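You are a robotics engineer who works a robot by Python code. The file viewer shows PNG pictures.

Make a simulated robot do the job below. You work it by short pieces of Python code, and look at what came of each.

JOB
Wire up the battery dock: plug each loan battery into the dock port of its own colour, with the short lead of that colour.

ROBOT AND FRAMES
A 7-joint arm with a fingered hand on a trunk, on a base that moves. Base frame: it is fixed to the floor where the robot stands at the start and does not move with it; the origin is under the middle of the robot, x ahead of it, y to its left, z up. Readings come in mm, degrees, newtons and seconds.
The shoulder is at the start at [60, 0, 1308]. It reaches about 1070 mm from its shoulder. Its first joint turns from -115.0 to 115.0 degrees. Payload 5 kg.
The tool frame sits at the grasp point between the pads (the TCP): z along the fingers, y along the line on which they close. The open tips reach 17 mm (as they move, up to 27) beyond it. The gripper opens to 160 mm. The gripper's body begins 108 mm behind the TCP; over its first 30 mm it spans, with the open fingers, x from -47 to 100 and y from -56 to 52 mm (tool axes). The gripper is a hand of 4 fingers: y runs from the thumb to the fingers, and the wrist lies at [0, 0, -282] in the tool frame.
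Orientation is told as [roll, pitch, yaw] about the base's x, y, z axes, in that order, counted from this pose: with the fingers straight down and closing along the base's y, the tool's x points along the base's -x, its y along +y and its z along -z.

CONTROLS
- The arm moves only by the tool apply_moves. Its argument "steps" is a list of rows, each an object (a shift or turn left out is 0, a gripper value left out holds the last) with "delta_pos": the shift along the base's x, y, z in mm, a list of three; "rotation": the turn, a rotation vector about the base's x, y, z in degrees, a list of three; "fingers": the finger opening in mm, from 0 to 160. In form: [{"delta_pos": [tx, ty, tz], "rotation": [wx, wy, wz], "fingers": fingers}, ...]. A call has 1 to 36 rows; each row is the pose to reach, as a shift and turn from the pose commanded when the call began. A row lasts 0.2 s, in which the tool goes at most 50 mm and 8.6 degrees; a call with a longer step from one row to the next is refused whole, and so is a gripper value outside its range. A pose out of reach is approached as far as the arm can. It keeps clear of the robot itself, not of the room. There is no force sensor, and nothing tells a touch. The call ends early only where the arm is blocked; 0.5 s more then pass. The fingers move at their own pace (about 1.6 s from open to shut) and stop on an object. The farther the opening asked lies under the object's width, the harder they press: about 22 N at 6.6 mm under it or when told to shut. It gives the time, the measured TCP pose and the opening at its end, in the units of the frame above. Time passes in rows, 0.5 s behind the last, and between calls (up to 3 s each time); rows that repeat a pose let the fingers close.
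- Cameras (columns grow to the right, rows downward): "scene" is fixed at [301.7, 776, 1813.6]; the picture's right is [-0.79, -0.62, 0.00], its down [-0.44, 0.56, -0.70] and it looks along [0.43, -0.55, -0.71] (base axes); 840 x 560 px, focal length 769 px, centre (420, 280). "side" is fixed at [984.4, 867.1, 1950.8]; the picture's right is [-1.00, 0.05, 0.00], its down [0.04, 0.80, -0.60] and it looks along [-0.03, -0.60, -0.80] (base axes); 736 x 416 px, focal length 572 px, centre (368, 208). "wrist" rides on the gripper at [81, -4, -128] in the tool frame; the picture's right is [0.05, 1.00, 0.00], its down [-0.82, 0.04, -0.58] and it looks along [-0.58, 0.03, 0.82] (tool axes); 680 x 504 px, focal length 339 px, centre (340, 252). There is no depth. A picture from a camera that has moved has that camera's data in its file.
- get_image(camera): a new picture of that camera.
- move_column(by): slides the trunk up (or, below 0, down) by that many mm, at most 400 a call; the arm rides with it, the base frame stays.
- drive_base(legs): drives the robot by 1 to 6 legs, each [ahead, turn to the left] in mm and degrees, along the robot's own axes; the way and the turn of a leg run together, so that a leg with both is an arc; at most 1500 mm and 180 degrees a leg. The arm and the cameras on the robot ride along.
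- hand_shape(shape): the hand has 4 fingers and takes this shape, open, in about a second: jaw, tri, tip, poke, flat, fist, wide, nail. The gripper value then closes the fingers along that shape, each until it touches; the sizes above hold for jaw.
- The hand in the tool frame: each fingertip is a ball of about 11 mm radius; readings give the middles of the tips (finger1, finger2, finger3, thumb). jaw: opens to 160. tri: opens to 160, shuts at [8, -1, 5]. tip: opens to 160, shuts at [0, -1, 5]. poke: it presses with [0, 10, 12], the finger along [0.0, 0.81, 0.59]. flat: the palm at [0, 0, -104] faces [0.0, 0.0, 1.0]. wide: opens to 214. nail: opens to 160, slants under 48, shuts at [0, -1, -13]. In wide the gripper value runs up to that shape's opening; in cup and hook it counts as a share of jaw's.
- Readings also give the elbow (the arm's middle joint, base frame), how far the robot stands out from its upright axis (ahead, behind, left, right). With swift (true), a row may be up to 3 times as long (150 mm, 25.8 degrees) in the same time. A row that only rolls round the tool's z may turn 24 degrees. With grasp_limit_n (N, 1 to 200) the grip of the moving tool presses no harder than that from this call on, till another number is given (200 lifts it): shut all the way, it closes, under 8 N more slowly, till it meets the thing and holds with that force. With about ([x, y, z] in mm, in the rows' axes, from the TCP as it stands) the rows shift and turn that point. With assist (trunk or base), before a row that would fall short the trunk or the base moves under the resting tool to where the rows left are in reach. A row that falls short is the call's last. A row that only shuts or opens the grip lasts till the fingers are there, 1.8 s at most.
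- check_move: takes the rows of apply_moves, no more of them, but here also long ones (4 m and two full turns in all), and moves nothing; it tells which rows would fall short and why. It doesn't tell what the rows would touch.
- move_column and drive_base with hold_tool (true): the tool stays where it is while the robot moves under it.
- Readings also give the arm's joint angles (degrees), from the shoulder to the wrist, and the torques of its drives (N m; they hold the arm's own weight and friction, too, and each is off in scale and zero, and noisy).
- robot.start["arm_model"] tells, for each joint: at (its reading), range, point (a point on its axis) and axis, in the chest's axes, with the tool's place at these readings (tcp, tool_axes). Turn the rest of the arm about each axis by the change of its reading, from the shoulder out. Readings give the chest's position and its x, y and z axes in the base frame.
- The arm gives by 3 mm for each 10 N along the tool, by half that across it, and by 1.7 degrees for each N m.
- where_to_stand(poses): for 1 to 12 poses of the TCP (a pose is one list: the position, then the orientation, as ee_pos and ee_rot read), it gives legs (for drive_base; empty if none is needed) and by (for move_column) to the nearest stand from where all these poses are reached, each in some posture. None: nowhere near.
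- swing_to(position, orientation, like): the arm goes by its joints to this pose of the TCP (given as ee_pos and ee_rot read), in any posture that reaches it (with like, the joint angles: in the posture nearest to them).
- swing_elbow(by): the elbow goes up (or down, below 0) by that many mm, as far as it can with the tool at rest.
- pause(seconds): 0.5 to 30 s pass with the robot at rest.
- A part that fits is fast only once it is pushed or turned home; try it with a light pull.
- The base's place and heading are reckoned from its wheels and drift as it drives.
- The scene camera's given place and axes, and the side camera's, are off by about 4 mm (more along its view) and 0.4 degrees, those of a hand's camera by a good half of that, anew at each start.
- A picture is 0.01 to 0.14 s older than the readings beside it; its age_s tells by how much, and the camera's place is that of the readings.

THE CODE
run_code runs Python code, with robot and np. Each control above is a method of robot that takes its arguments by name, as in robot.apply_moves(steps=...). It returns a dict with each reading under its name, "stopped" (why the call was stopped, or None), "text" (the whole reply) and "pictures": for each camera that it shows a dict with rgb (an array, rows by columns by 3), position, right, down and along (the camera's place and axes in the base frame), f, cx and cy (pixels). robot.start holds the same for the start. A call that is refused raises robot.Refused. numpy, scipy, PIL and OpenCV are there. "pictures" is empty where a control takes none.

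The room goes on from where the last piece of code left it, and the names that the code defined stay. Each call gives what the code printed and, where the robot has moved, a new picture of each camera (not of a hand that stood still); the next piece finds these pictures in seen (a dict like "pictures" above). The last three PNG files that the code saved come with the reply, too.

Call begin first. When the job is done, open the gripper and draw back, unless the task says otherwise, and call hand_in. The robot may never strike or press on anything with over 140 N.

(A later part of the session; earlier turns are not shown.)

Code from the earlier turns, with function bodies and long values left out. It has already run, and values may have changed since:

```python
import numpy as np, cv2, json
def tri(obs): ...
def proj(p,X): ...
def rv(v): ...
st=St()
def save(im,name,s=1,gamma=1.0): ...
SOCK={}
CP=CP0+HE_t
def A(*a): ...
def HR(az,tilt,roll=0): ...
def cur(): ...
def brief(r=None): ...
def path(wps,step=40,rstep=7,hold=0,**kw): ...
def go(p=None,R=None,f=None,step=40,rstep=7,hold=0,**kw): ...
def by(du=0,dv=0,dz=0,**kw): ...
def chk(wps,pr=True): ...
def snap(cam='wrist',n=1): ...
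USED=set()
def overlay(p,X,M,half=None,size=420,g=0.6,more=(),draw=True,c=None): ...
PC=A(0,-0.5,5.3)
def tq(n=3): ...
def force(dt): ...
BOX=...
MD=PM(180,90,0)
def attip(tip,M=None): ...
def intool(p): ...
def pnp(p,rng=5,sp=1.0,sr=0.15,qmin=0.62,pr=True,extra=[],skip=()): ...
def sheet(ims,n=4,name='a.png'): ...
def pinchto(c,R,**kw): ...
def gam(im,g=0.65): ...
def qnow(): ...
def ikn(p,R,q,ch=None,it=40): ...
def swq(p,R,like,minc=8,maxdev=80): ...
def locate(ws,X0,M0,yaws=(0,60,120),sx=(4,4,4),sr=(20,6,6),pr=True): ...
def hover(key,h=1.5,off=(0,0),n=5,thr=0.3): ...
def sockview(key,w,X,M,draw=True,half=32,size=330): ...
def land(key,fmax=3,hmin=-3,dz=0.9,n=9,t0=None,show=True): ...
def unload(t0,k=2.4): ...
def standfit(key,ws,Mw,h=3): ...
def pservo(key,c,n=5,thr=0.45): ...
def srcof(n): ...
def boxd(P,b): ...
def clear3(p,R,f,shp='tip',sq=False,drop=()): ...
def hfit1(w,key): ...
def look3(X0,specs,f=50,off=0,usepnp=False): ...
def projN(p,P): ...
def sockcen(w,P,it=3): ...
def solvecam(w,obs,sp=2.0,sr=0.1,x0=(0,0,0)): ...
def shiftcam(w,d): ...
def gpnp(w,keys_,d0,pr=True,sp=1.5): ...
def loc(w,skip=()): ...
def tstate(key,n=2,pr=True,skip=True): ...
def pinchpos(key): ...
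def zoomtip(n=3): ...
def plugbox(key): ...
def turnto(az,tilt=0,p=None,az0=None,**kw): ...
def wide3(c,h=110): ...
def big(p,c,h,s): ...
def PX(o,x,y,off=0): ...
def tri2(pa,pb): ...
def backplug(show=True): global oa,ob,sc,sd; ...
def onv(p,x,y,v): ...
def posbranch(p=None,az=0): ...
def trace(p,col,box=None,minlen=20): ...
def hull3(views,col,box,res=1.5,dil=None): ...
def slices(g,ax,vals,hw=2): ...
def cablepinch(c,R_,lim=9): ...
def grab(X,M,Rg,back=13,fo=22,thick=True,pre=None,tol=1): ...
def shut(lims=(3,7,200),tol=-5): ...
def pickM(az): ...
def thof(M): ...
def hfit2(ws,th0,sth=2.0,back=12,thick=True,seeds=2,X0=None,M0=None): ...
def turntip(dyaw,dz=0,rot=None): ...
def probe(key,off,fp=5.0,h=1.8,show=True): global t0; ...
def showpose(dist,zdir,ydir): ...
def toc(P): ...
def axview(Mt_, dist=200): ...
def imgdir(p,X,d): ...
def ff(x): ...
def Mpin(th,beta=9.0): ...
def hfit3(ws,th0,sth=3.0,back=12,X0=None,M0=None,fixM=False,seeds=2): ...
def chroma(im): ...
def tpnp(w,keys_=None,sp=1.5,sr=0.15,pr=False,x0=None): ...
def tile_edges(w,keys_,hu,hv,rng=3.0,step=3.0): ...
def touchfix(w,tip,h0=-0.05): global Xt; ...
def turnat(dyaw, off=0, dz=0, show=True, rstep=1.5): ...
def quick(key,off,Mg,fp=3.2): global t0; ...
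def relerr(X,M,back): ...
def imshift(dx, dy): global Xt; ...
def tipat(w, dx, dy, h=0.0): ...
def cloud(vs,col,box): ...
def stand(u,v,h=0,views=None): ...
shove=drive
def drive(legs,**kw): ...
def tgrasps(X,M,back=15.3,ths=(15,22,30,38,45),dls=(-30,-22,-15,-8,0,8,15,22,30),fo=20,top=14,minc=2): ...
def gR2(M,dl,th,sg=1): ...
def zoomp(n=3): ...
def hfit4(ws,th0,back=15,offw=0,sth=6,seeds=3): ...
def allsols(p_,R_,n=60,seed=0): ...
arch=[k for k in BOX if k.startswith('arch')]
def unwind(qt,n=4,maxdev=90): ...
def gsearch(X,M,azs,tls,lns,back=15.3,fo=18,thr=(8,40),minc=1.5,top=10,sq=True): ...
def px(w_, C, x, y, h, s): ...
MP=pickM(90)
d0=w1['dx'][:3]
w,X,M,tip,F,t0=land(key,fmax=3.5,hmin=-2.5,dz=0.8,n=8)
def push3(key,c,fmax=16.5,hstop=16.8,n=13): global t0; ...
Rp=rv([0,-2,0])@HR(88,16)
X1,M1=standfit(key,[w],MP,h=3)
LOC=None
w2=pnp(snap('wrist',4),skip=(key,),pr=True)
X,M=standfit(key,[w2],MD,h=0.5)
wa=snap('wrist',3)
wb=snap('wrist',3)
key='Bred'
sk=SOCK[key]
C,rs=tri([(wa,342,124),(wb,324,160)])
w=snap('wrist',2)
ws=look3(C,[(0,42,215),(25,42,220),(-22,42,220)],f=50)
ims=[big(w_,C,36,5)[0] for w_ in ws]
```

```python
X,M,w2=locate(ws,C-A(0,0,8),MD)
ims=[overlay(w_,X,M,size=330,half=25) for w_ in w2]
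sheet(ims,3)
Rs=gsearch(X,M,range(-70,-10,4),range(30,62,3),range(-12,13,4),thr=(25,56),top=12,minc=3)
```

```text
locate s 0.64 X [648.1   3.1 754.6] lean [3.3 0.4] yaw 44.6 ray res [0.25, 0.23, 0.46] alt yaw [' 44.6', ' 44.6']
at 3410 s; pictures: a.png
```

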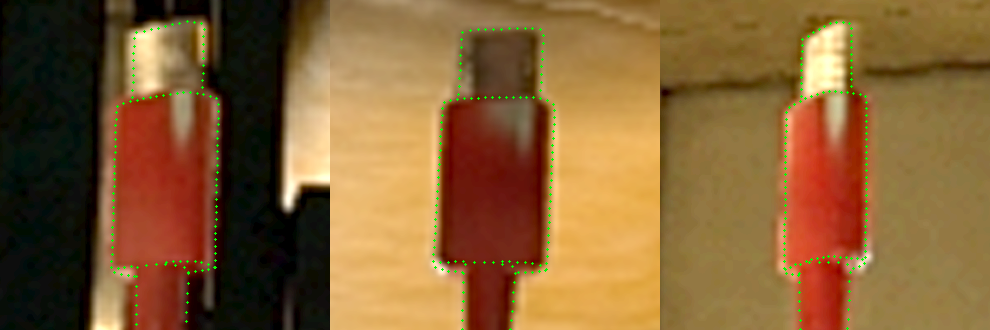

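```python
cg=X-M[:,0]*15.3
for az in (-45,-35,-25,-18):
    for tl in (40,48,56,64):
        R_=HR(az,tl); p_=cg-R_@PC; q,e=ikn(p_,R_,qnow()); print(az,tl,clear3(p_,R_,16),clear3(p_,R_,3,sq=True),np.round(q),round(e,2))
for az in (30,45):
    for tl in (40,48,56):
        R_=HR(az,tl); p_=cg-R_@PC; q,e=ikn(p_,R_,qnow()); print('width',az,tl,clear3(p_,R_,22),np.round(q),round(e,2))
print(BOX['table'],BOX['apron'])
```

```text
-45 40 (-28.7, 'f3', 'table') (-28.7, 'f3', 'table') [-14.  83.  19. 110.  82. -74. -67.] 0.0
-45 48 (-26.7, 'f3', 'apron') (-26.7, 'f3', 'apron') [-19.  87.  18. 106.  88. -83. -61.] 0.0
-45 56 (-25.2, 'f3', 'apron') (-25.2, 'f3', 'apron') [-24.  91.  17. 102.  95. -91. -56.] 0.0
-45 64 (-19.5, 'f3', 'apron') (-19.5, 'f3', 'apron') [-29.  96.  15.  96. 102. -99. -53.] 0.0
-35 40 (-26.0, 'f3', 'apron') (-26.0, 'f3', 'apron') [-14.  83.  17. 114.  72. -75. -66.] 0.0
-35 48 (-23.6, 'f3', 'apron') (-23.6, 'f3', 'apron') [-19.  87.  16. 111.  78. -85. -59.] 0.0
-35 56 (-19.6, 'f3', 'apron') (-19.6, 'f3', 'apron') [-24.  92.  15. 107.  86. -94. -53.] 0.0
-35 64 (-13.5, 'f3', 'apron') (-13.5, 'f3', 'apron') [ -29.   96.   13.  102.   93. -101.  -48.] 0.0
-25 40 (-19.2, 'f3', 'table') (-19.2, 'f3', 'table') [-13.  83.  14. 117.  62. -76. -66.] 0.0
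-25 48 (-17.3, 'f3', 'apron') (-17.3, 'f3', 'apron') [-19.  88.  13. 115.  68. -87. -58.] 0.0
-25 56 (-11.6, 'f3', 'apron') (-11.6, 'f3', 'apron') [-24.  92.  12. 111.  76. -97. -50.] 0.0
-25 64 (-6.6, 'f3', 'apron') (-6.6, 'f3', 'apron') [ -29.   97.   11.  106.   84. -105.  -44.] 0.0
-18 40 (-12.7, 'f3', 'apron') (-12.7, 'f3', 'apron') [-13.  83.  12. 119.  55. -77. -66.] 0.0
-18 48 (-10.8, 'f3', 'apron') (-10.8, 'f3', 'apron') [-18.  88.  10. 117.  61. -89. -57.] 0.0
-18 56 (-6.5, 'f3', 'apron') (-6.5, 'f3', 'apron') [-24.  93.   9. 114.  70. -99. -49.] 0.0
-18 64 (-2.4, 'f3', 'apron') (-2.4, 'f3', 'apron') [ -29.   98.    8.  109.   79. -108.  -42.] 0.0
width 30 40 (8.0, 'th', 'table') [-15.  84. -11. 122.   2. -80. -65.] 0.0
width 30 48 (17.3, 'th', 'table') [-18.  91. -13. 120.  11. -97. -56.] 0.0
width 30 56 (26.6, 'th', 'apron') [ -19.   97.  -15.  117.   21. -113.  -47.] 0.0
width 45 40 (-4.3, 'th', 'table') [-17.  85. -19. 118. -12. -82. -63.] 0.0
width 45 48 (2.8, 'th', 'apron') [-18.  92. -21. 116.  -3. -99. -55.] 0.0
width 45 56 (9.4, 'th', 'apron') [ -18.   98.  -22.  112.    7. -114.  -47.] 0.0
(646, 1125, -895, 290, 846, 878.4) (674, 730, -895, 280, 818, 850)
at 3410 s; pictures: none, as the robot has not moved
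```

```python
Rs=gsearch(X,M,range(-60,1,4),range(36,62,4),range(-36,37,4),thr=(25,58),top=14,minc=3,fo=16)
```

```text
0 az -4 tl 52 ln 24 th 57 side -17 roll 14 (7.3, 'f3', 'apron') (7.2, 'f3s', 'apron') [-27.  91.  12. 108.  84. -90. -70.] 0.0
1 az -4 tl 52 ln 20 th 57 side -15 roll 18 (6.8, 'f3', 'apron') (6.8, 'f3', 'apron') [-26.  91.  11. 110.  79. -91. -67.] 0.0
2 az -4 tl 52 ln 16 th 56 side -13 roll 21 (6.8, 'f3', 'apron') (6.8, 'f3', 'apron') [-25.  91.  10. 113.  73. -92. -63.] 0.0
3 az -4 tl 52 ln 12 th 56 side -11 roll 25 (7.4, 'f3', 'apron') (7.4, 'f3', 'apron') [-24.  91.   9. 115.  68. -93. -60.] 0.0
4 az -4 tl 48 ln 20 th 53 side -16 roll 19 (5.4, 'f3', 'apron') (5.4, 'f3', 'apron') [-24.  88.  12. 112.  77. -86. -72.] 0.0
5 az 0 tl 52 ln 24 th 58 side -17 roll 18 (11.4, 'f3', 'apron') (11.4, 'f3', 'apron') [-27.  91.  11. 110.  81. -91. -69.] 0.0
6 az -4 tl 48 ln 16 th 52 side -14 roll 22 (6.0, 'f3', 'apron') (6.0, 'f3', 'apron') [-23.  88.  11. 114.  71. -87. -69.] 0.0
7 az -4 tl 48 ln 24 th 54 side -19 roll 15 (5.3, 'f3', 'apron') (5.3, 'f3', 'apron') [-25.  89.  13. 109.  83. -86. -75.] 0.0
8 az 0 tl 52 ln 20 th 57 side -15 roll 22 (11.9, 'f3', 'apron') (11.4, 'f3s', 'apron') [-26.  91.  10. 112.  75. -92. -66.] 0.0
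9 az -4 tl 48 ln 12 th 52 side -12 roll 26 (6.1, 'f3', 'apron') (6.1, 'f3', 'apron') [-21.  88.  10. 116.  65. -88. -65.] 0.0
10 az -4 tl 48 ln 28 th 54 side -21 roll 12 (5.8, 'f3', 'apron') (5.7, 'f3s', 'apron') [-26.  89.  14. 106.  89. -86. -79.] 0.0
11 az -4 tl 52 ln 8 th 55 side -8 roll 28 (7.8, 'f3', 'apron') (7.8, 'f3', 'apron') [-23.  91.   7. 117.  62. -95. -57.] 0.0
12 az 0 tl 52 ln 16 th 56 side -13 roll 25 (12.5, 'f3', 'apron') (12.3, 'f3s', 'apron') [-25.  91.   9. 114.  69. -93. -62.] 0.0
13 az -4 tl 44 ln 16 th 48 side -15 roll 23 (3.2, 'f3', 'table') (3.2, 'f3', 'table') [-21.  86.  12. 115.  69. -82. -74.] 0.0
at 3410 s; pictures: none, as the robot has not moved
```

```python
ims=[]
Rg=HR(-4,48)@rv([19,0,0])
w,e=grab(X,M,Rg,back=14.5,fo=20)
e,w,Xn=relerr(X,M,14.5)
if np.linalg.norm(e)>0.8: by(*e,hold=2,tol=0); e,w,Xn=relerr(X,M,14.5)
brief(); ims=[]; zoomp()
go(f=4,hold=7,tol=0,grasp_limit_n=6); print(st.r['finger_gap']); w=zoomp()
Xt,Mt=hfit4([w],52,back=14.5,offw=0,sth=10)
ims.append(overlay(intool(w),Xt,Mt,size=360,half=45))
sheet(ims,3)
```

```text
err(d,y,ax) [ 2.7 -2.1 -0. ]
rel err [-0.  -2.   0.7]
rel err [-0.7 -1.  -0.4]
t 3413.7 at [645.7   4.6 772.7] err [ 0.2  1.  -0.4] rerr [-0.1 -0.2 -0.1] gap 19.9 q [-23  89  12 111  75 -87 -71] elb [ 578.   74. 1323.] 
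7.3
  0.526 th 45.2 side 2.2 roll -6.1 pinch in plug [-16.6  -2.4  -0.3] tip [15.2  0.3 22.9]
  0.495 th 56.8 side 2.1 roll -6.6 pinch in plug [-16.1  -2.8  -0.2] tip [17.9  0.2 19.5]
  0.491 th 56.3 side 1.9 roll -7.7 pinch in plug [-16.   -1.8  -0.2] tip [18.3  0.2 18.8]
at 3416 s; pictures: scene, wrist, side, a.png
```

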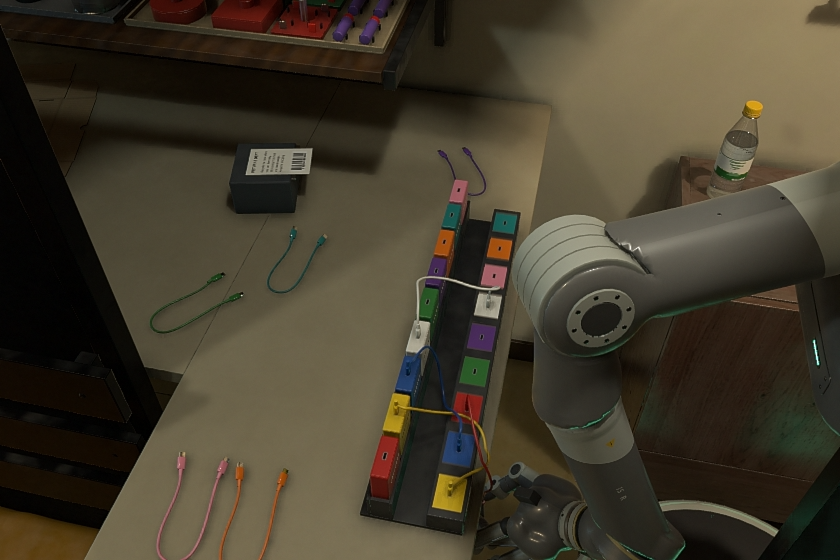

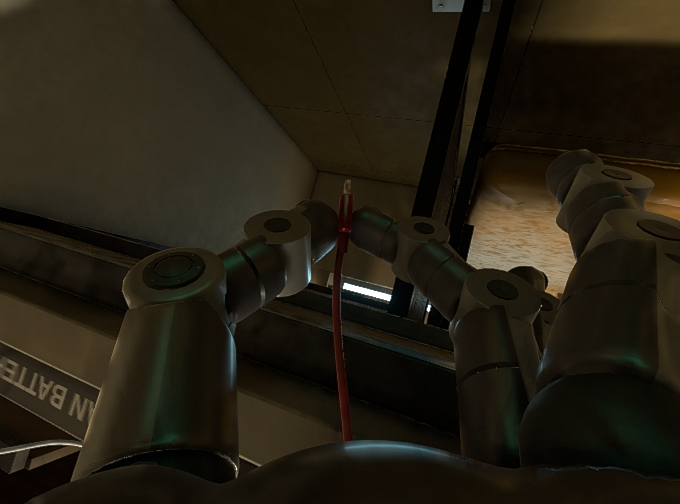

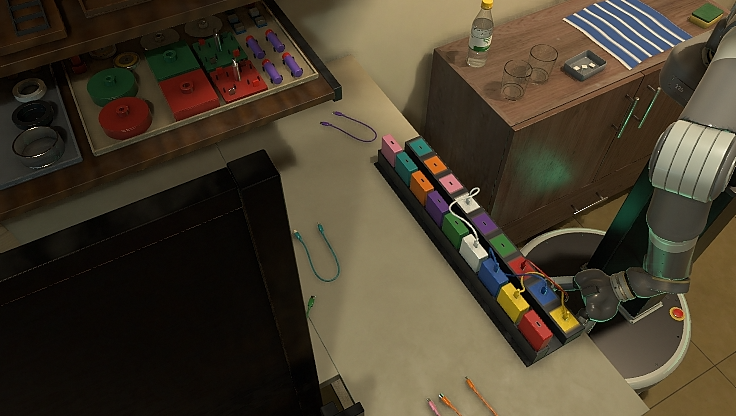

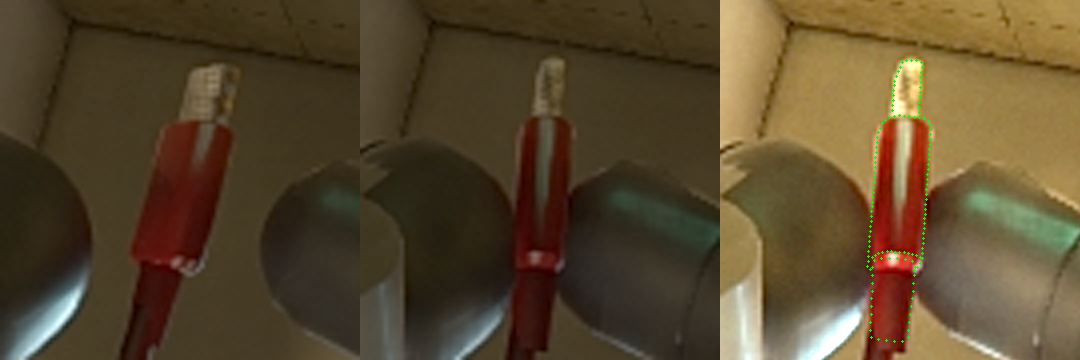

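```python
ims=[]
cg=cur()[0]+cur()[1]@PC
pinchto(cg+A(-25,0,2),HR(-2,48)@rv([10,0,0]),step=10,tol=0); zoomp()
pinchto(cg+A(-48,8,10),HR(0,40),step=10,tol=0,hold=2); zoomp()
pinchto(cg+A(-58,12,14),HR(0,30),step=10,tol=0,hold=3); w=zoomp(); brief()
Xt,Mt=hfit4([w],38,back=15.5,offw=0,sth=12)
ims.append(overlay(intool(w),Xt,Mt,size=360,half=45))
sheet(ims,4)
```

```text
t 3419.5 at [589.4  13.6 788.7] err [ 1.1 -0.1  0.3] rerr [-0.1 -0.   0.1] gap 7.3 q [-17  78   4 129  33 -68 -66] elb [ 596.   35. 1399.] 
  0.512 th 56.5 side 1.1 roll -8.0 pinch in plug [-15.9  -1.2  -0.3] tip [18.5 -0.1 18.2]
  0.511 th 56.2 side 1.0 roll -7.7 pinch in plug [-15.9  -1.   -0.3] tip [18.6 -0.1 18.1]
  0.510 th 51.5 side 0.8 roll -7.3 pinch in plug [-15.7  -0.1  -0.4] tip [17.8 -0.1 18.8]
at 3420 s; pictures: scene, wrist, side, a.png
```

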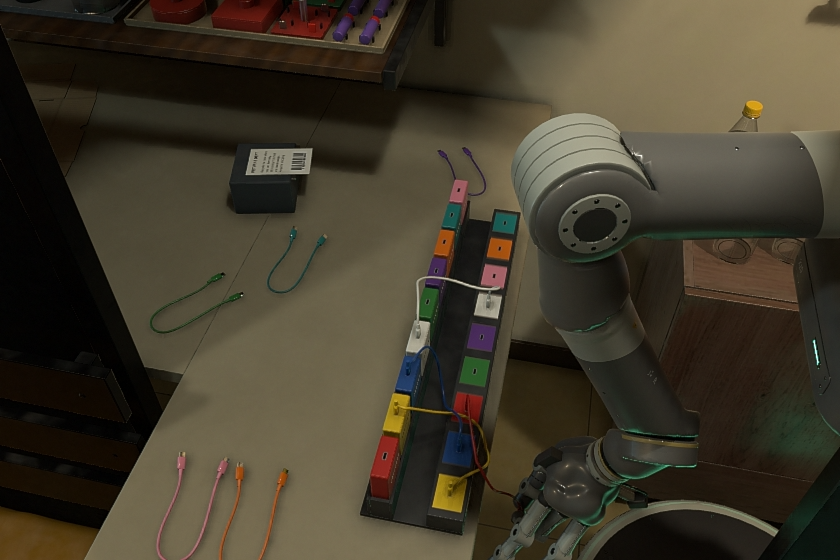

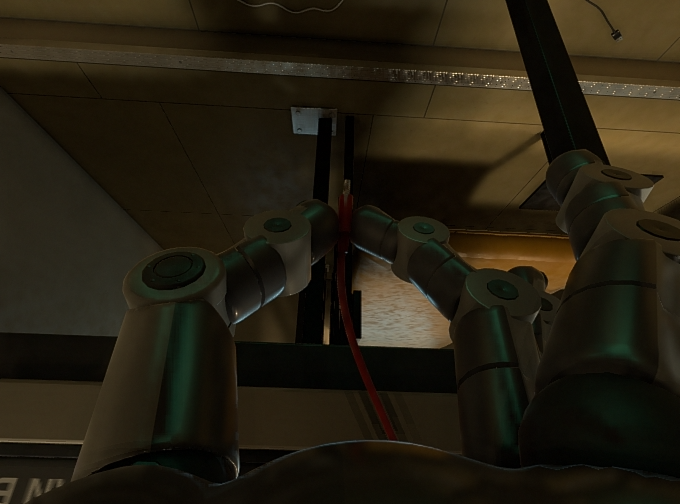

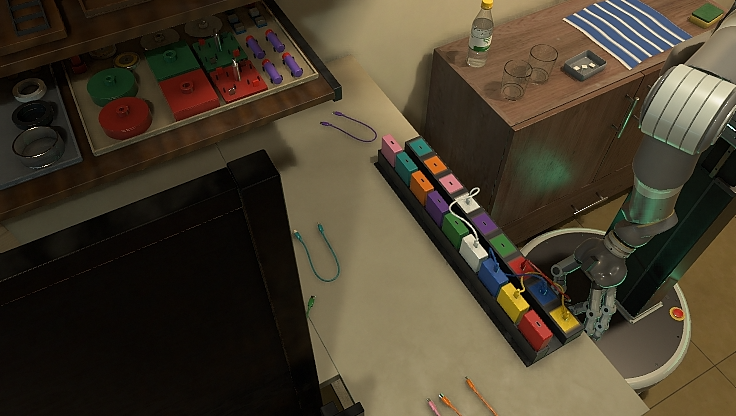

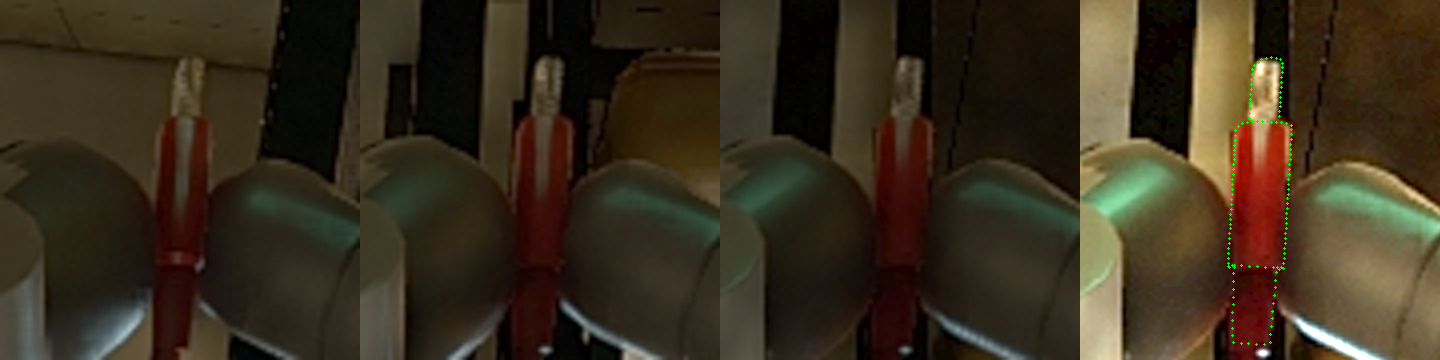

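```python
ims=[]
shut((10,200),tol=0); w=zoomp()
wps=[(A(585,15,850),HR(0,30)),(A(585,15,910),HR(3,25)),(A(590,10,970),HR(8,14)),(A(610,0,1030),HR(8,8)),(A(630,0,1070),HR(0,3))]
print(chk(wps))
for wp in wps: go(*wp)
brief()
go(A(690,20,1075),HR(-35,15),hold=2); wa=snap('wrist',4)
go(A(730,50,1065),HR(-70,35),hold=2); wb=snap('wrist',4); brief()
go(A(760,80,1040),HR(-83,52),hold=2); wc=snap('wrist',4); brief()
Xt,Mt=hfit4([wa,wb,wc],52,back=15.5,offw=0,sth=5)
ims=[overlay(intool(w),Xt,Mt,size=400,half=40) for w in (wa,wb,wc)]+[overlay(intool(w),Xt,Mt,size=400,half=40,draw=False) for w in (wa,wb,wc)]
sheet(ims,3)
```

```text
gap 6.7 gap 5.7 
every row is in reach
True
t 3426.4 at [ 630.2   -0.5 1068.8] err [ 0.2 -0.5 -1.2] rerr [-0.1 -0.3 -0.4] gap 5.7 q [-22  25 -11 131   4  25 -94] elb [ 414.  -13. 1692.] 
t 3430.6 at [ 729.4   50.4 1064.4] err [-0.6  0.4 -0.6] rerr [ 0.1 -0.1 -0. ] gap 5.8 q [-74  62 -56 106   8  47 -14] elb [ 352.  248. 1522.] 
t 3432.1 at [ 760.2   79.2 1038.8] err [ 0.2 -0.8 -1.2] rerr [-0.2 -0.  -0.1] gap 5.7 q [-72  82 -60  80  -5  78  -4] elb [ 379.  274. 1389.] 
  0.519 th 56.3 side -1.4 roll -7.8 pinch in plug [-15.7  -2.8  -0.1] tip [17.6 -0.8 19.6]
  0.519 th 56.4 side -1.4 roll -7.9 pinch in plug [-15.7  -2.8  -0.1] tip [17.7 -0.8 19.5]
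  0.517 th 56.2 side -1.8 roll -7.7 pinch in plug [-15.3  -0.7  -0.4] tip [18.4 -0.8 17.6]
at 3432 s; pictures: scene, wrist, side, a.png
```

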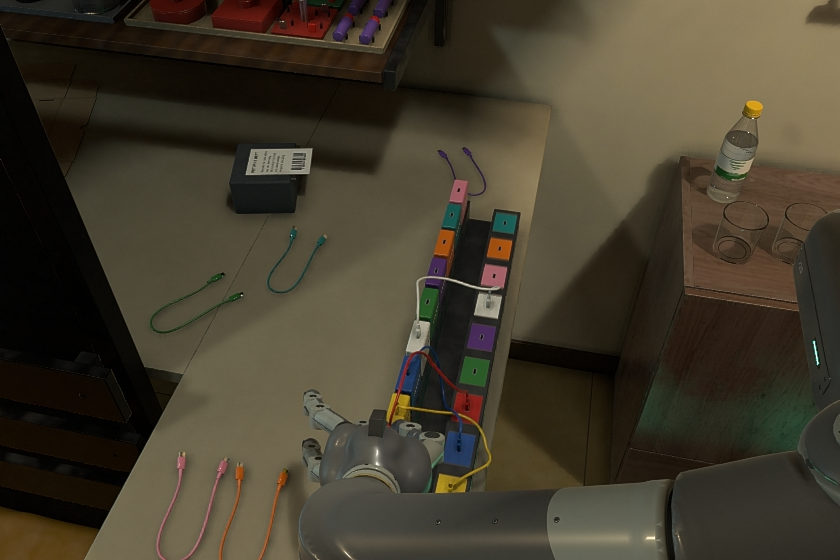

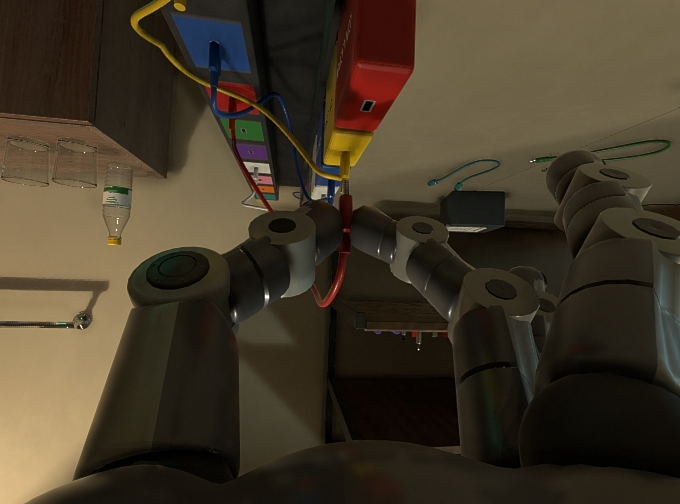

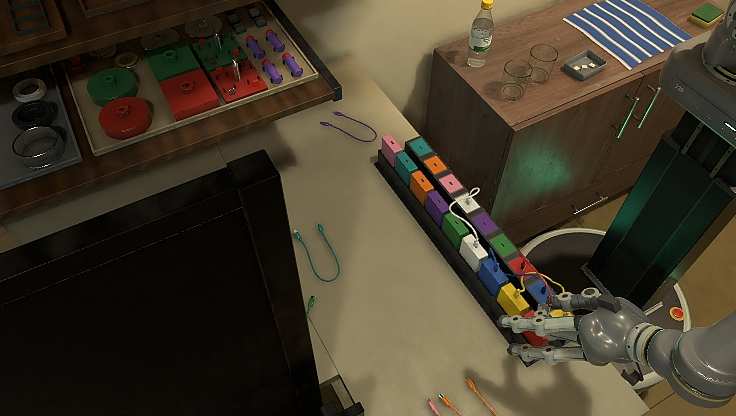

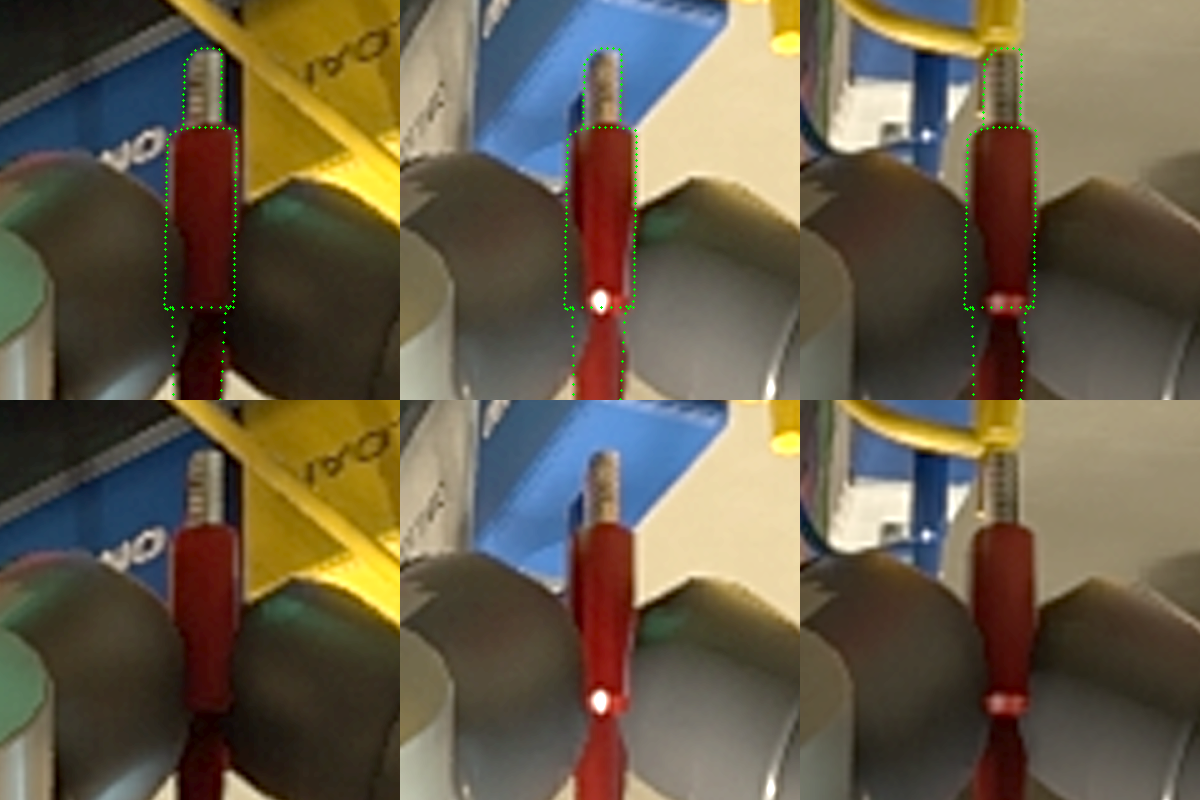

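```python
T_=Xt+7.3*Mt[:,0]; r_=(T_-CP)/np.linalg.norm(T_-CP); T_=T_-0.9*r_
Mt=rv([0,-3.5,0])@Mt; Mt=rv(Mt[:,0]*0)@Mt; Xt=T_-7.3*Mt[:,0]; print(thof(Mt),T_)
qi=intool(wc); imshift(0.2,0)
MB=pickM(-90)
for d in (0,5):
    p_,R_=attip(sk+A(0,0,-d),MB); q,e=ikn(p_,R_,qnow()); print(d,clear3(p_,R_,1,sq=True),clear3(p_,R_,1,sq=True,drop=('bats',)),np.round(q),e)
go(*attip(sk+A(0,0,14),MB),hold=2,tol=-2); brief()
w=snap('wrist',3); w1=pnp(w,pr=True); w2=tpnp(w,pr=True,sp=4); w2=tpnp(w,pr=True,sp=4,x0=w2['dx'][:3]); d0=w2['dx'][:3]
def LOC(w,skip): return tpnp(w,x0=d0,sp=3)
w,X,M,tip=tstate(key)
ims=[sockview(key,w,X,M,True,size=450),sockview(key,w,X,M,False,size=450)]
sheet(ims,2)
```

```text
52.812602296852475 [17.97 -0.78 18.74]
0 (8.0, 'thnail', 'bats') (43.0, 'thnail', 'plugByellow') [-70.  87. -59.  75.  -4.  78.  -1.] 4.936195668529787e-05
5 (3.1, 'thnail', 'bats') (43.0, 'thnail', 'plugByellow') [-70.  87. -59.  75.  -4.  78.  -1.] 6.705495646723447e-05
t 3432.9 at [ 771.4   87.4 1017.4] err [-0.1  0.1 -0.3] rerr [ 0.1 -0.1 -0.1] gap 5.7 q [-71  86 -59  76  -4  78  -1] elb [ 388.  273. 1370.] 
pnp [ 2.29  0.4  -2.42 -0.21 -0.07 -0.  ] n 3 good 3 med 0.07
tpnp [ 4.08  4.42 -0.55 -0.15 -0.02 -0.2 ] 153 rms 0.14
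tpnp [ 4.12  4.45 -0.53 -0.15 -0.02 -0.21] 149 rms 0.13
  tip [ 2.88  5.48 12.72]  lean [ 0. -0.] yaw -0.3 pinch h 35.2 n 150
at 3433 s; pictures: scene, wrist, side, a.png
```

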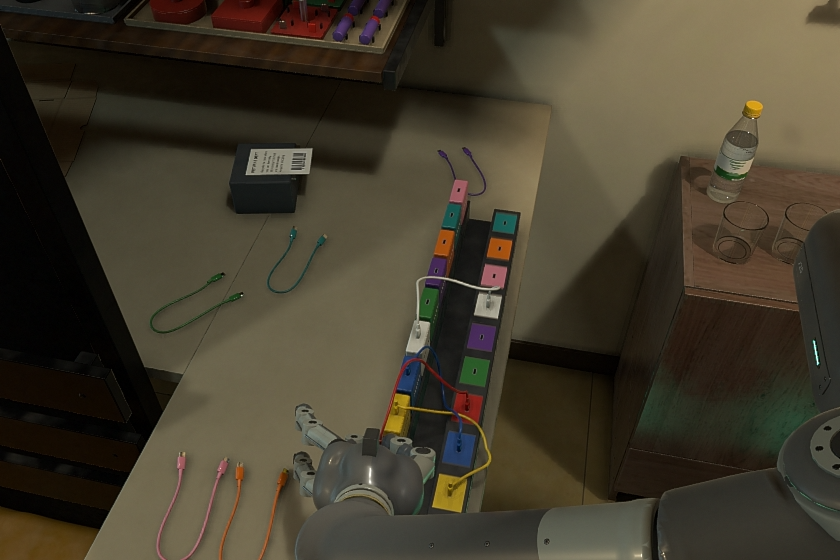

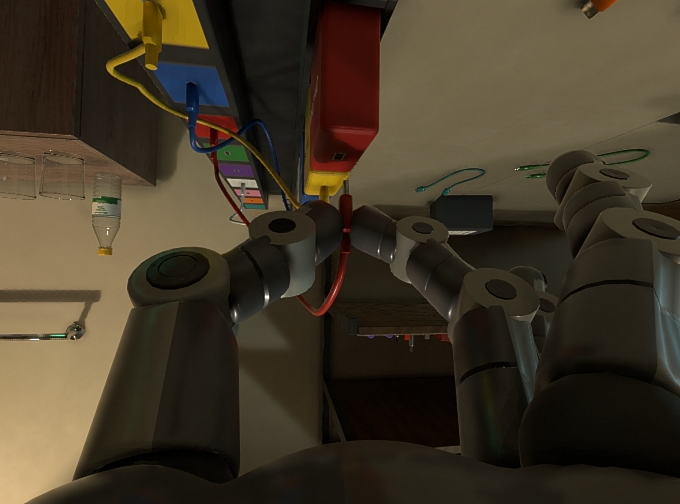

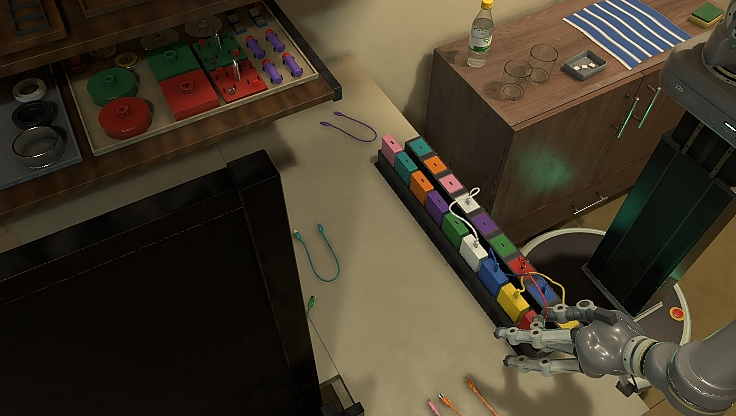

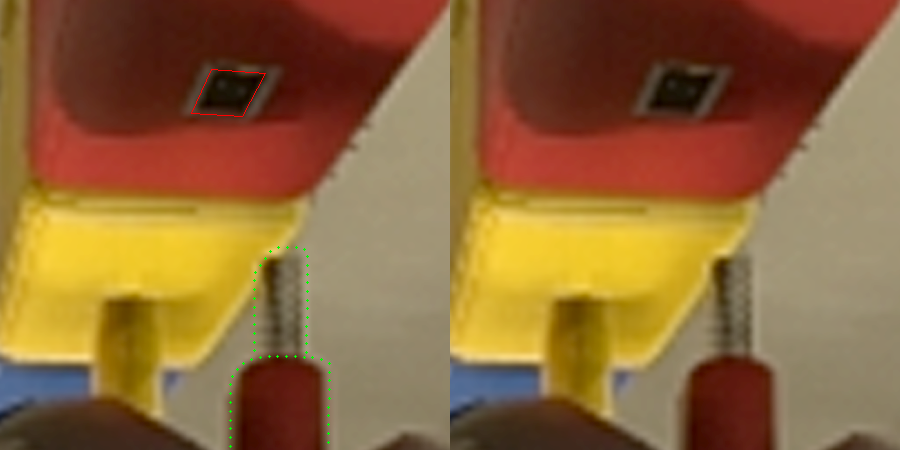

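```python
w,X,M,tip=hover(key,h=2.4,off=(0.2,0),n=6,thr=0.35)
ims=[sockview(key,w,X,M,True)]
w,X,M,tip,F,t0=land(key,fmax=3,hmin=-2.5,dz=0.8,n=8)
ims.append(sockview(key,w,X,M,True))
sheet(ims,4)
```

```text
tip [ 2.89  5.45 12.72]  lean [ 0. -0.] yaw -0.3 pinch h 35.2 n 150
  tip [ 0.21 -0.42  2.67]  lean [0. 0.] yaw -0.2 pinch h 25.1 n 152
  tip [0.51 0.57 2.61]  lean [ 0.  -0.1] yaw -0.2 pinch h 25.1 n 154
  tip [0.98 0.11 2.09]  lean [-0. -0.] yaw -0.2 pinch h 24.5 n 155
  tip [-0.14 -0.61  2.02]  lean [-0. -0.] yaw -0.2 pinch h 24.5 n 155
  tip [-0.13  0.44  3.04]  lean [-0.  -0.1] yaw -0.2 pinch h 25.5 n 155
F [-0.   0.2  0. ]  tip [0.42 0.09 1.29]  lean [ 0.1 -0.1] yaw -0.2 pinch h 23.7 n 153
F [ 0.   0.1 -0.1]  tip [0.44 0.12 1.29]  lean [ 0.  -0.1] yaw -0.2 pinch h 23.7 n 152
F [ 0.1  0.1 -0.2]  tip [ 0.05  0.16 -0.77]  lean [ 0.1 -0. ] yaw -0.2 pinch h 21.7 n 149
F [ 0.1  0.  -0.1]  tip [ 0.06  0.19 -0.8 ]  lean [ 0.1 -0. ] yaw -0.2 pinch h 21.6 n 149
F [0.1 0.2 2.1]  tip [ 0.19 -0.22 -1.32]  lean [ 0.1 -0. ] yaw -0.2 pinch h 21.1 n 149
F [-0.1  0.3  3.5]  tip [ 0.22  0.21 -1.47]  lean [ 0.1 -0. ] yaw -0.2 pinch h 21.0 n 144
at 3448 s; pictures: scene, wrist, side, a.png
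```

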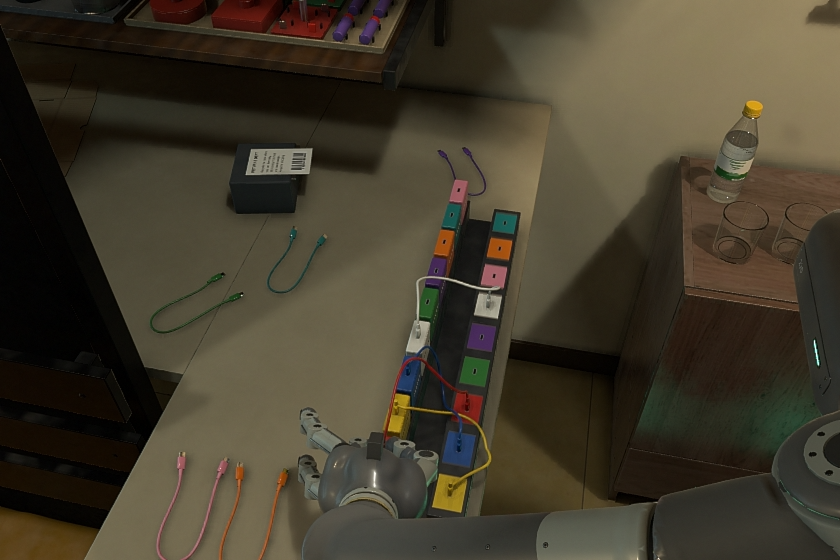

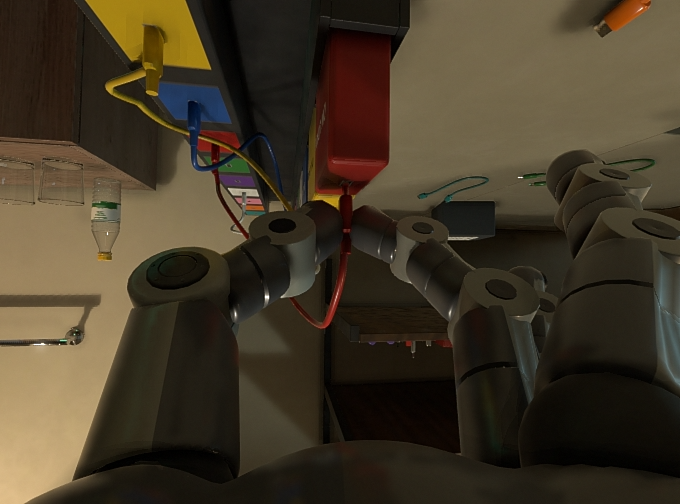

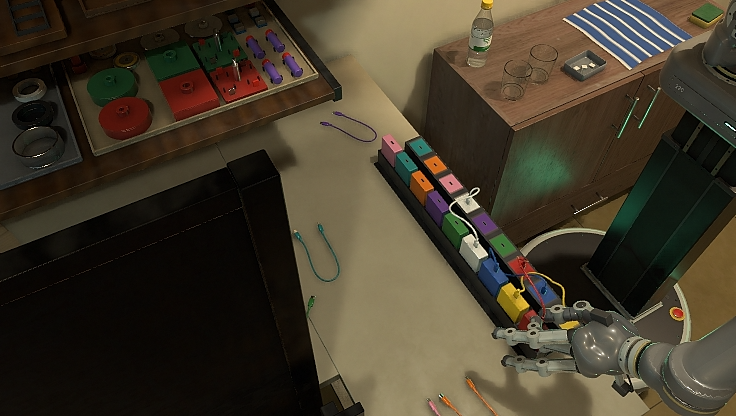

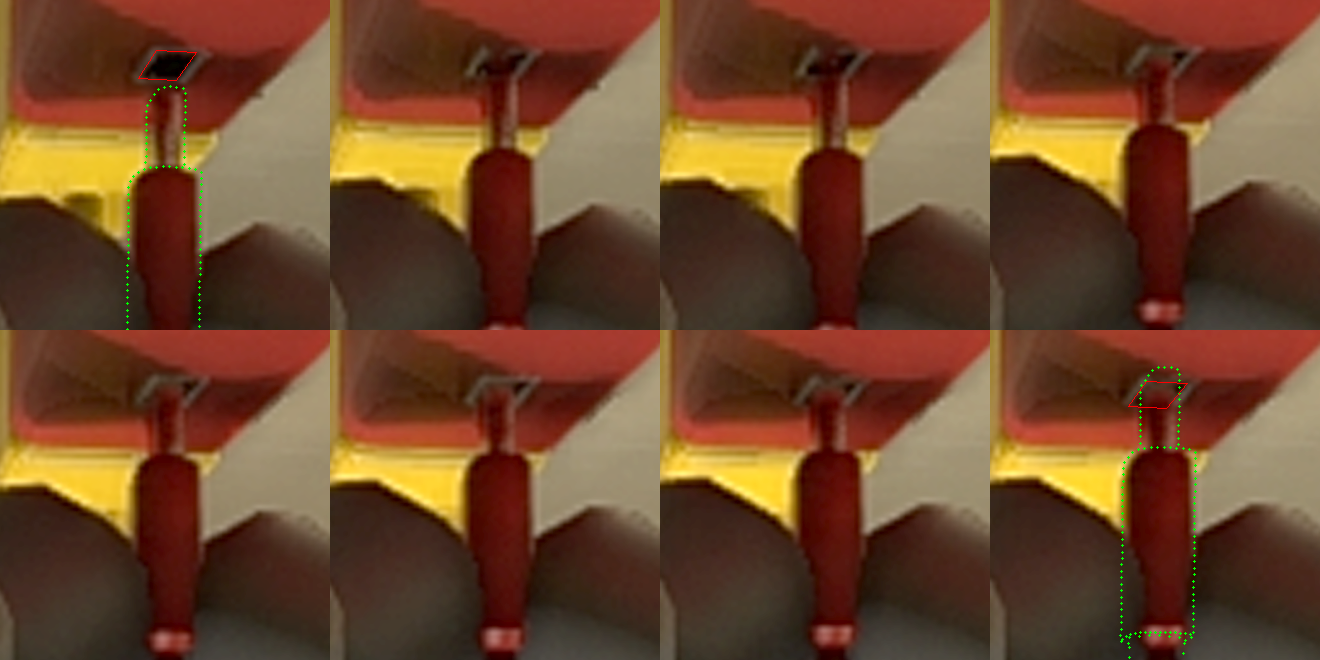

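```python
ims=[]
tip=shove(tip,n=9,fmax=13,tgt=(0.2,0.0))
sheet(ims,3)
```

```text
cmd -0.01 -0.08 -1.0 F [-0.4  0.7  5.7]  tip [ 0.39  0.04 -1.7 ]  lean [ 0.1 -0. ] yaw -0.2 pinch h 20.7 n 146
cmd -0.08 -0.02 -1.0 F [-0.6  0.6  7.7]  tip [ 0.39  1.43 -1.59]  lean [-0.2  0. ] yaw -0.2 pinch h 20.9 n 146
cmd -0.08 -0.3 -1.0 F [0.3 0.9 8.3]  tip [ 0.04  1.34 -1.67]  lean [-0.2  0.1] yaw -0.2 pinch h 20.8 n 147
cmd 0.07 -0.3 -1.0 F [-0.9  1.5 12.2]  tip [ 0.56  1.03 -2.05]  lean [-0.3  0.1] yaw -0.2 pinch h 20.4 n 146
cmd -0.14 -0.3 -1.0 F [-0.3  1.8 12.9]  tip [ 0.35  0.57 -2.3 ]  lean [-0.2  0.1] yaw -0.1 pinch h 20.1 n 145
cmd -0.06 -0.23 -1.0 F [-0.2  2.1 15. ]  tip [ 0.26  0.62 -2.48]  lean [-0.3  0.1] yaw -0.1 pinch h 20.0 n 146
at 3458 s; pictures: scene, wrist, side, a.png
```

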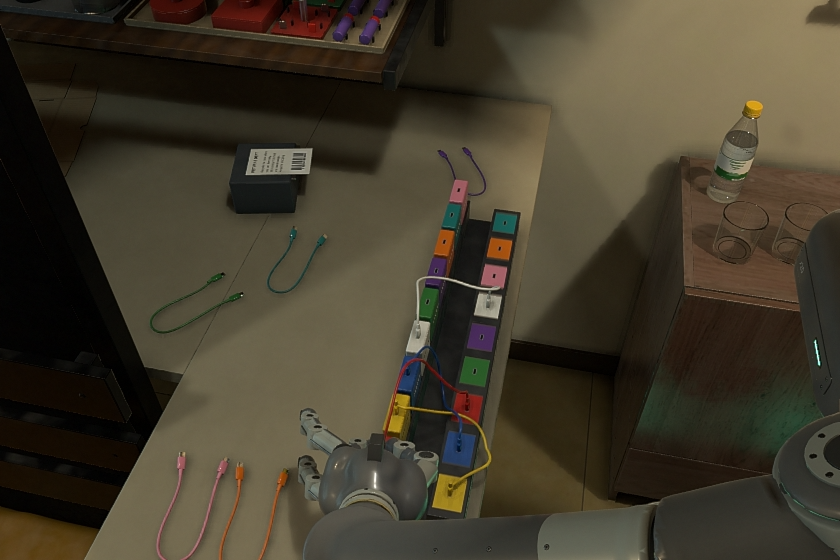

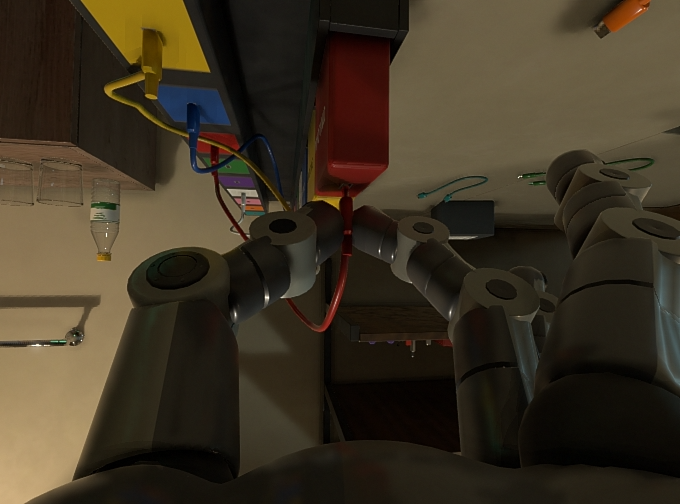

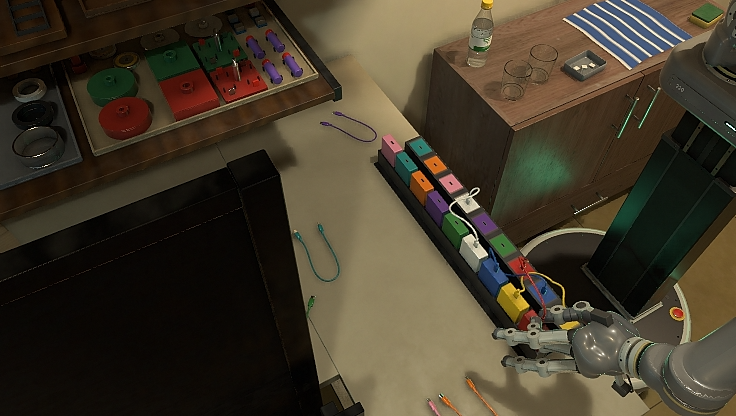

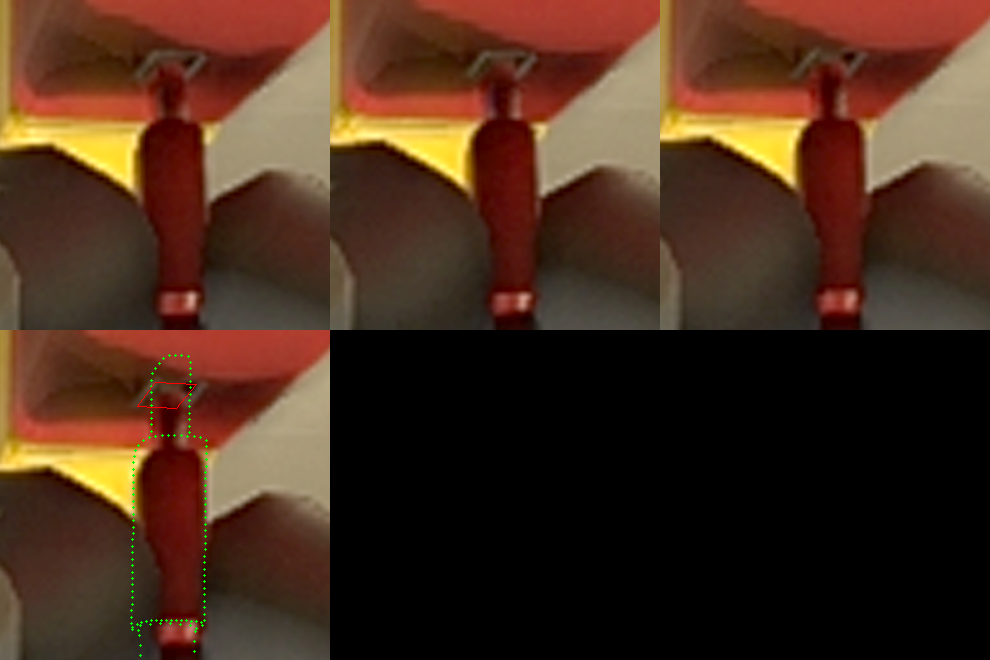

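```python
ims=[]
by(0,0,7,tol=-15,hold=1); by(0,0,5,tol=-15,hold=2)
w=snap('wrist',5)
ims+=[overlay(intool(w),Xt,Mt,size=400,half=40),overlay(intool(wc),Xt,Mt,size=400,half=40)]
X2,M2=hfit4([w],50,back=15.5,offw=-1.5,sth=5)
sheet(ims,2)
```

```text
0.500 th 50.4 side -2.0 roll -6.4 pinch in plug [-15.7  -1.5   0.2] tip [16.7 -0.7 19.9]
  0.499 th 56.2 side -2.4 roll -6.6 pinch in plug [-15.8  -3.3   0.6] tip [17.2 -0.7 19.7]
  0.498 th 56.2 side -2.4 roll -7.1 pinch in plug [-15.9  -3.5   0.7] tip [17.2 -0.7 19.9]
at 3459 s; pictures: scene, wrist, side, a.png
```

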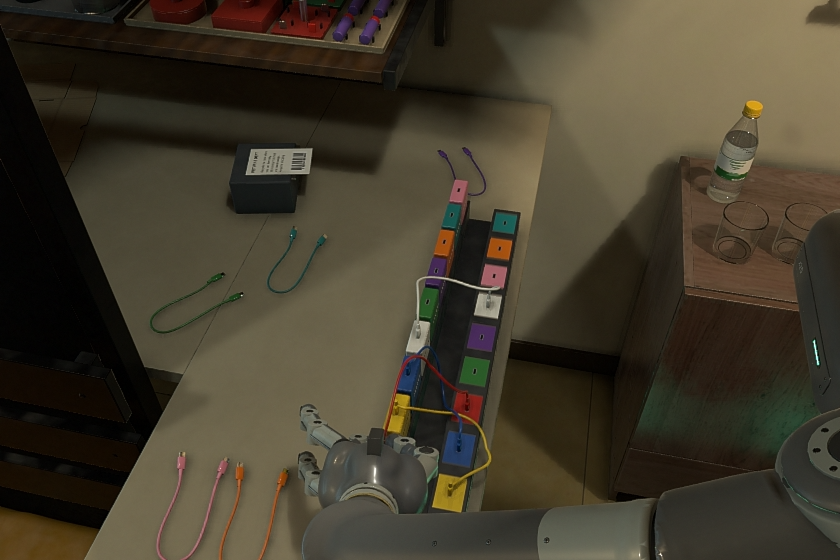

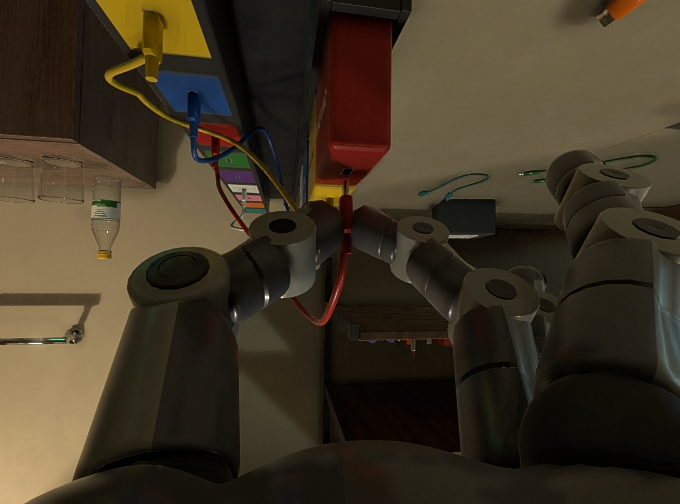

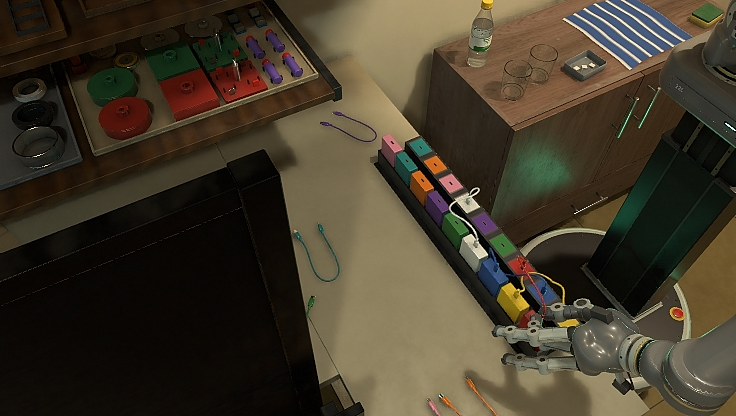

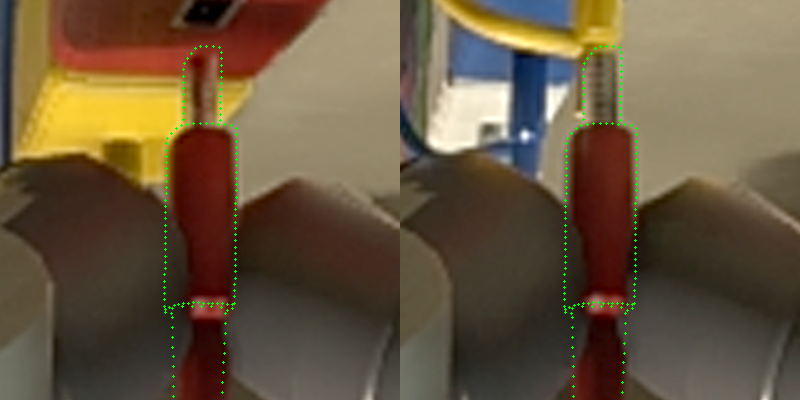

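```python
print(srcof('probe'))
Xt,Mt=X2,M2
Mt=rv([0.8,0,0])@Mt; Xt=(X2+7.3*M2[:,0])-7.3*Mt[:,0]
MB=pickM(-90); w,X,M,tip=tstate(key)
p_,R_=attip(sk+tip,MB); go(cur()[0]+(p_-attip(sk+tip,M)[0]),R_,tol=-10,hold=1)
ims=[]
def probe2(off,fp=4.5,hmin=-2.6):
    global t0
    for i in range(4):
        w,X,M,tip=tstate(key,pr=False); e=A(off[0],off[1],1.0)-tip
        if np.hypot(*e[:2])<0.35 and abs(e[2])<0.9: break
        p_,R_=cur(); path([(p_+e+A(0,0,2.5),R_),(p_+e,R_)],hold=1,tol=-15)
    t0=tq(3); log=[]
    for i in range(9):
        by(0,0,-0.8,tol=-15,hold=1); F=force(tq(3)-t0); w,X,M,tip=tstate(key,pr=False); log.append('%.1fN(%.1f,%.1f,%.1f)'%(F[2],*tip))
        if F[2]>fp or tip[2]<hmin: break
    print(off,' '.join(log)); ims.append(sockview(key,w,X,M,False))
    return tip[2]<hmin+0.4,tip
for off in ((0.1,1.3),(0.1,-1.3),(0.1,0)):
    ok,tip=probe2(off)
    if ok: break
    by(0,0,5.5,tol=-15,hold=1)
sheet(ims,3)
```

```text
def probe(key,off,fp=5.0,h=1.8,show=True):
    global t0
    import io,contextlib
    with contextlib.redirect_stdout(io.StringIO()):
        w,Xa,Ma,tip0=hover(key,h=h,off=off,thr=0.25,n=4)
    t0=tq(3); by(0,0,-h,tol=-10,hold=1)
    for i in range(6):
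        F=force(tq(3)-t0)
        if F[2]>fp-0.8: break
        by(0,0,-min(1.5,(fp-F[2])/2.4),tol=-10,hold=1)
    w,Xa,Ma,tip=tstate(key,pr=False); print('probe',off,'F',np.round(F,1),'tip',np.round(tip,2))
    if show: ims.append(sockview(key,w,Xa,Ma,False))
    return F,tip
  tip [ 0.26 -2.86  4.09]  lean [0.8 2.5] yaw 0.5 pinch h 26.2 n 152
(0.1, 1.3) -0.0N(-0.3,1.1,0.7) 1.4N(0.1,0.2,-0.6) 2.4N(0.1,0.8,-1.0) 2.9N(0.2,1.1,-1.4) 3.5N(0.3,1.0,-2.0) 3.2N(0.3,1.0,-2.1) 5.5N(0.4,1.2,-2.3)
at 3474 s; pictures: scene, wrist, side, a.png
```

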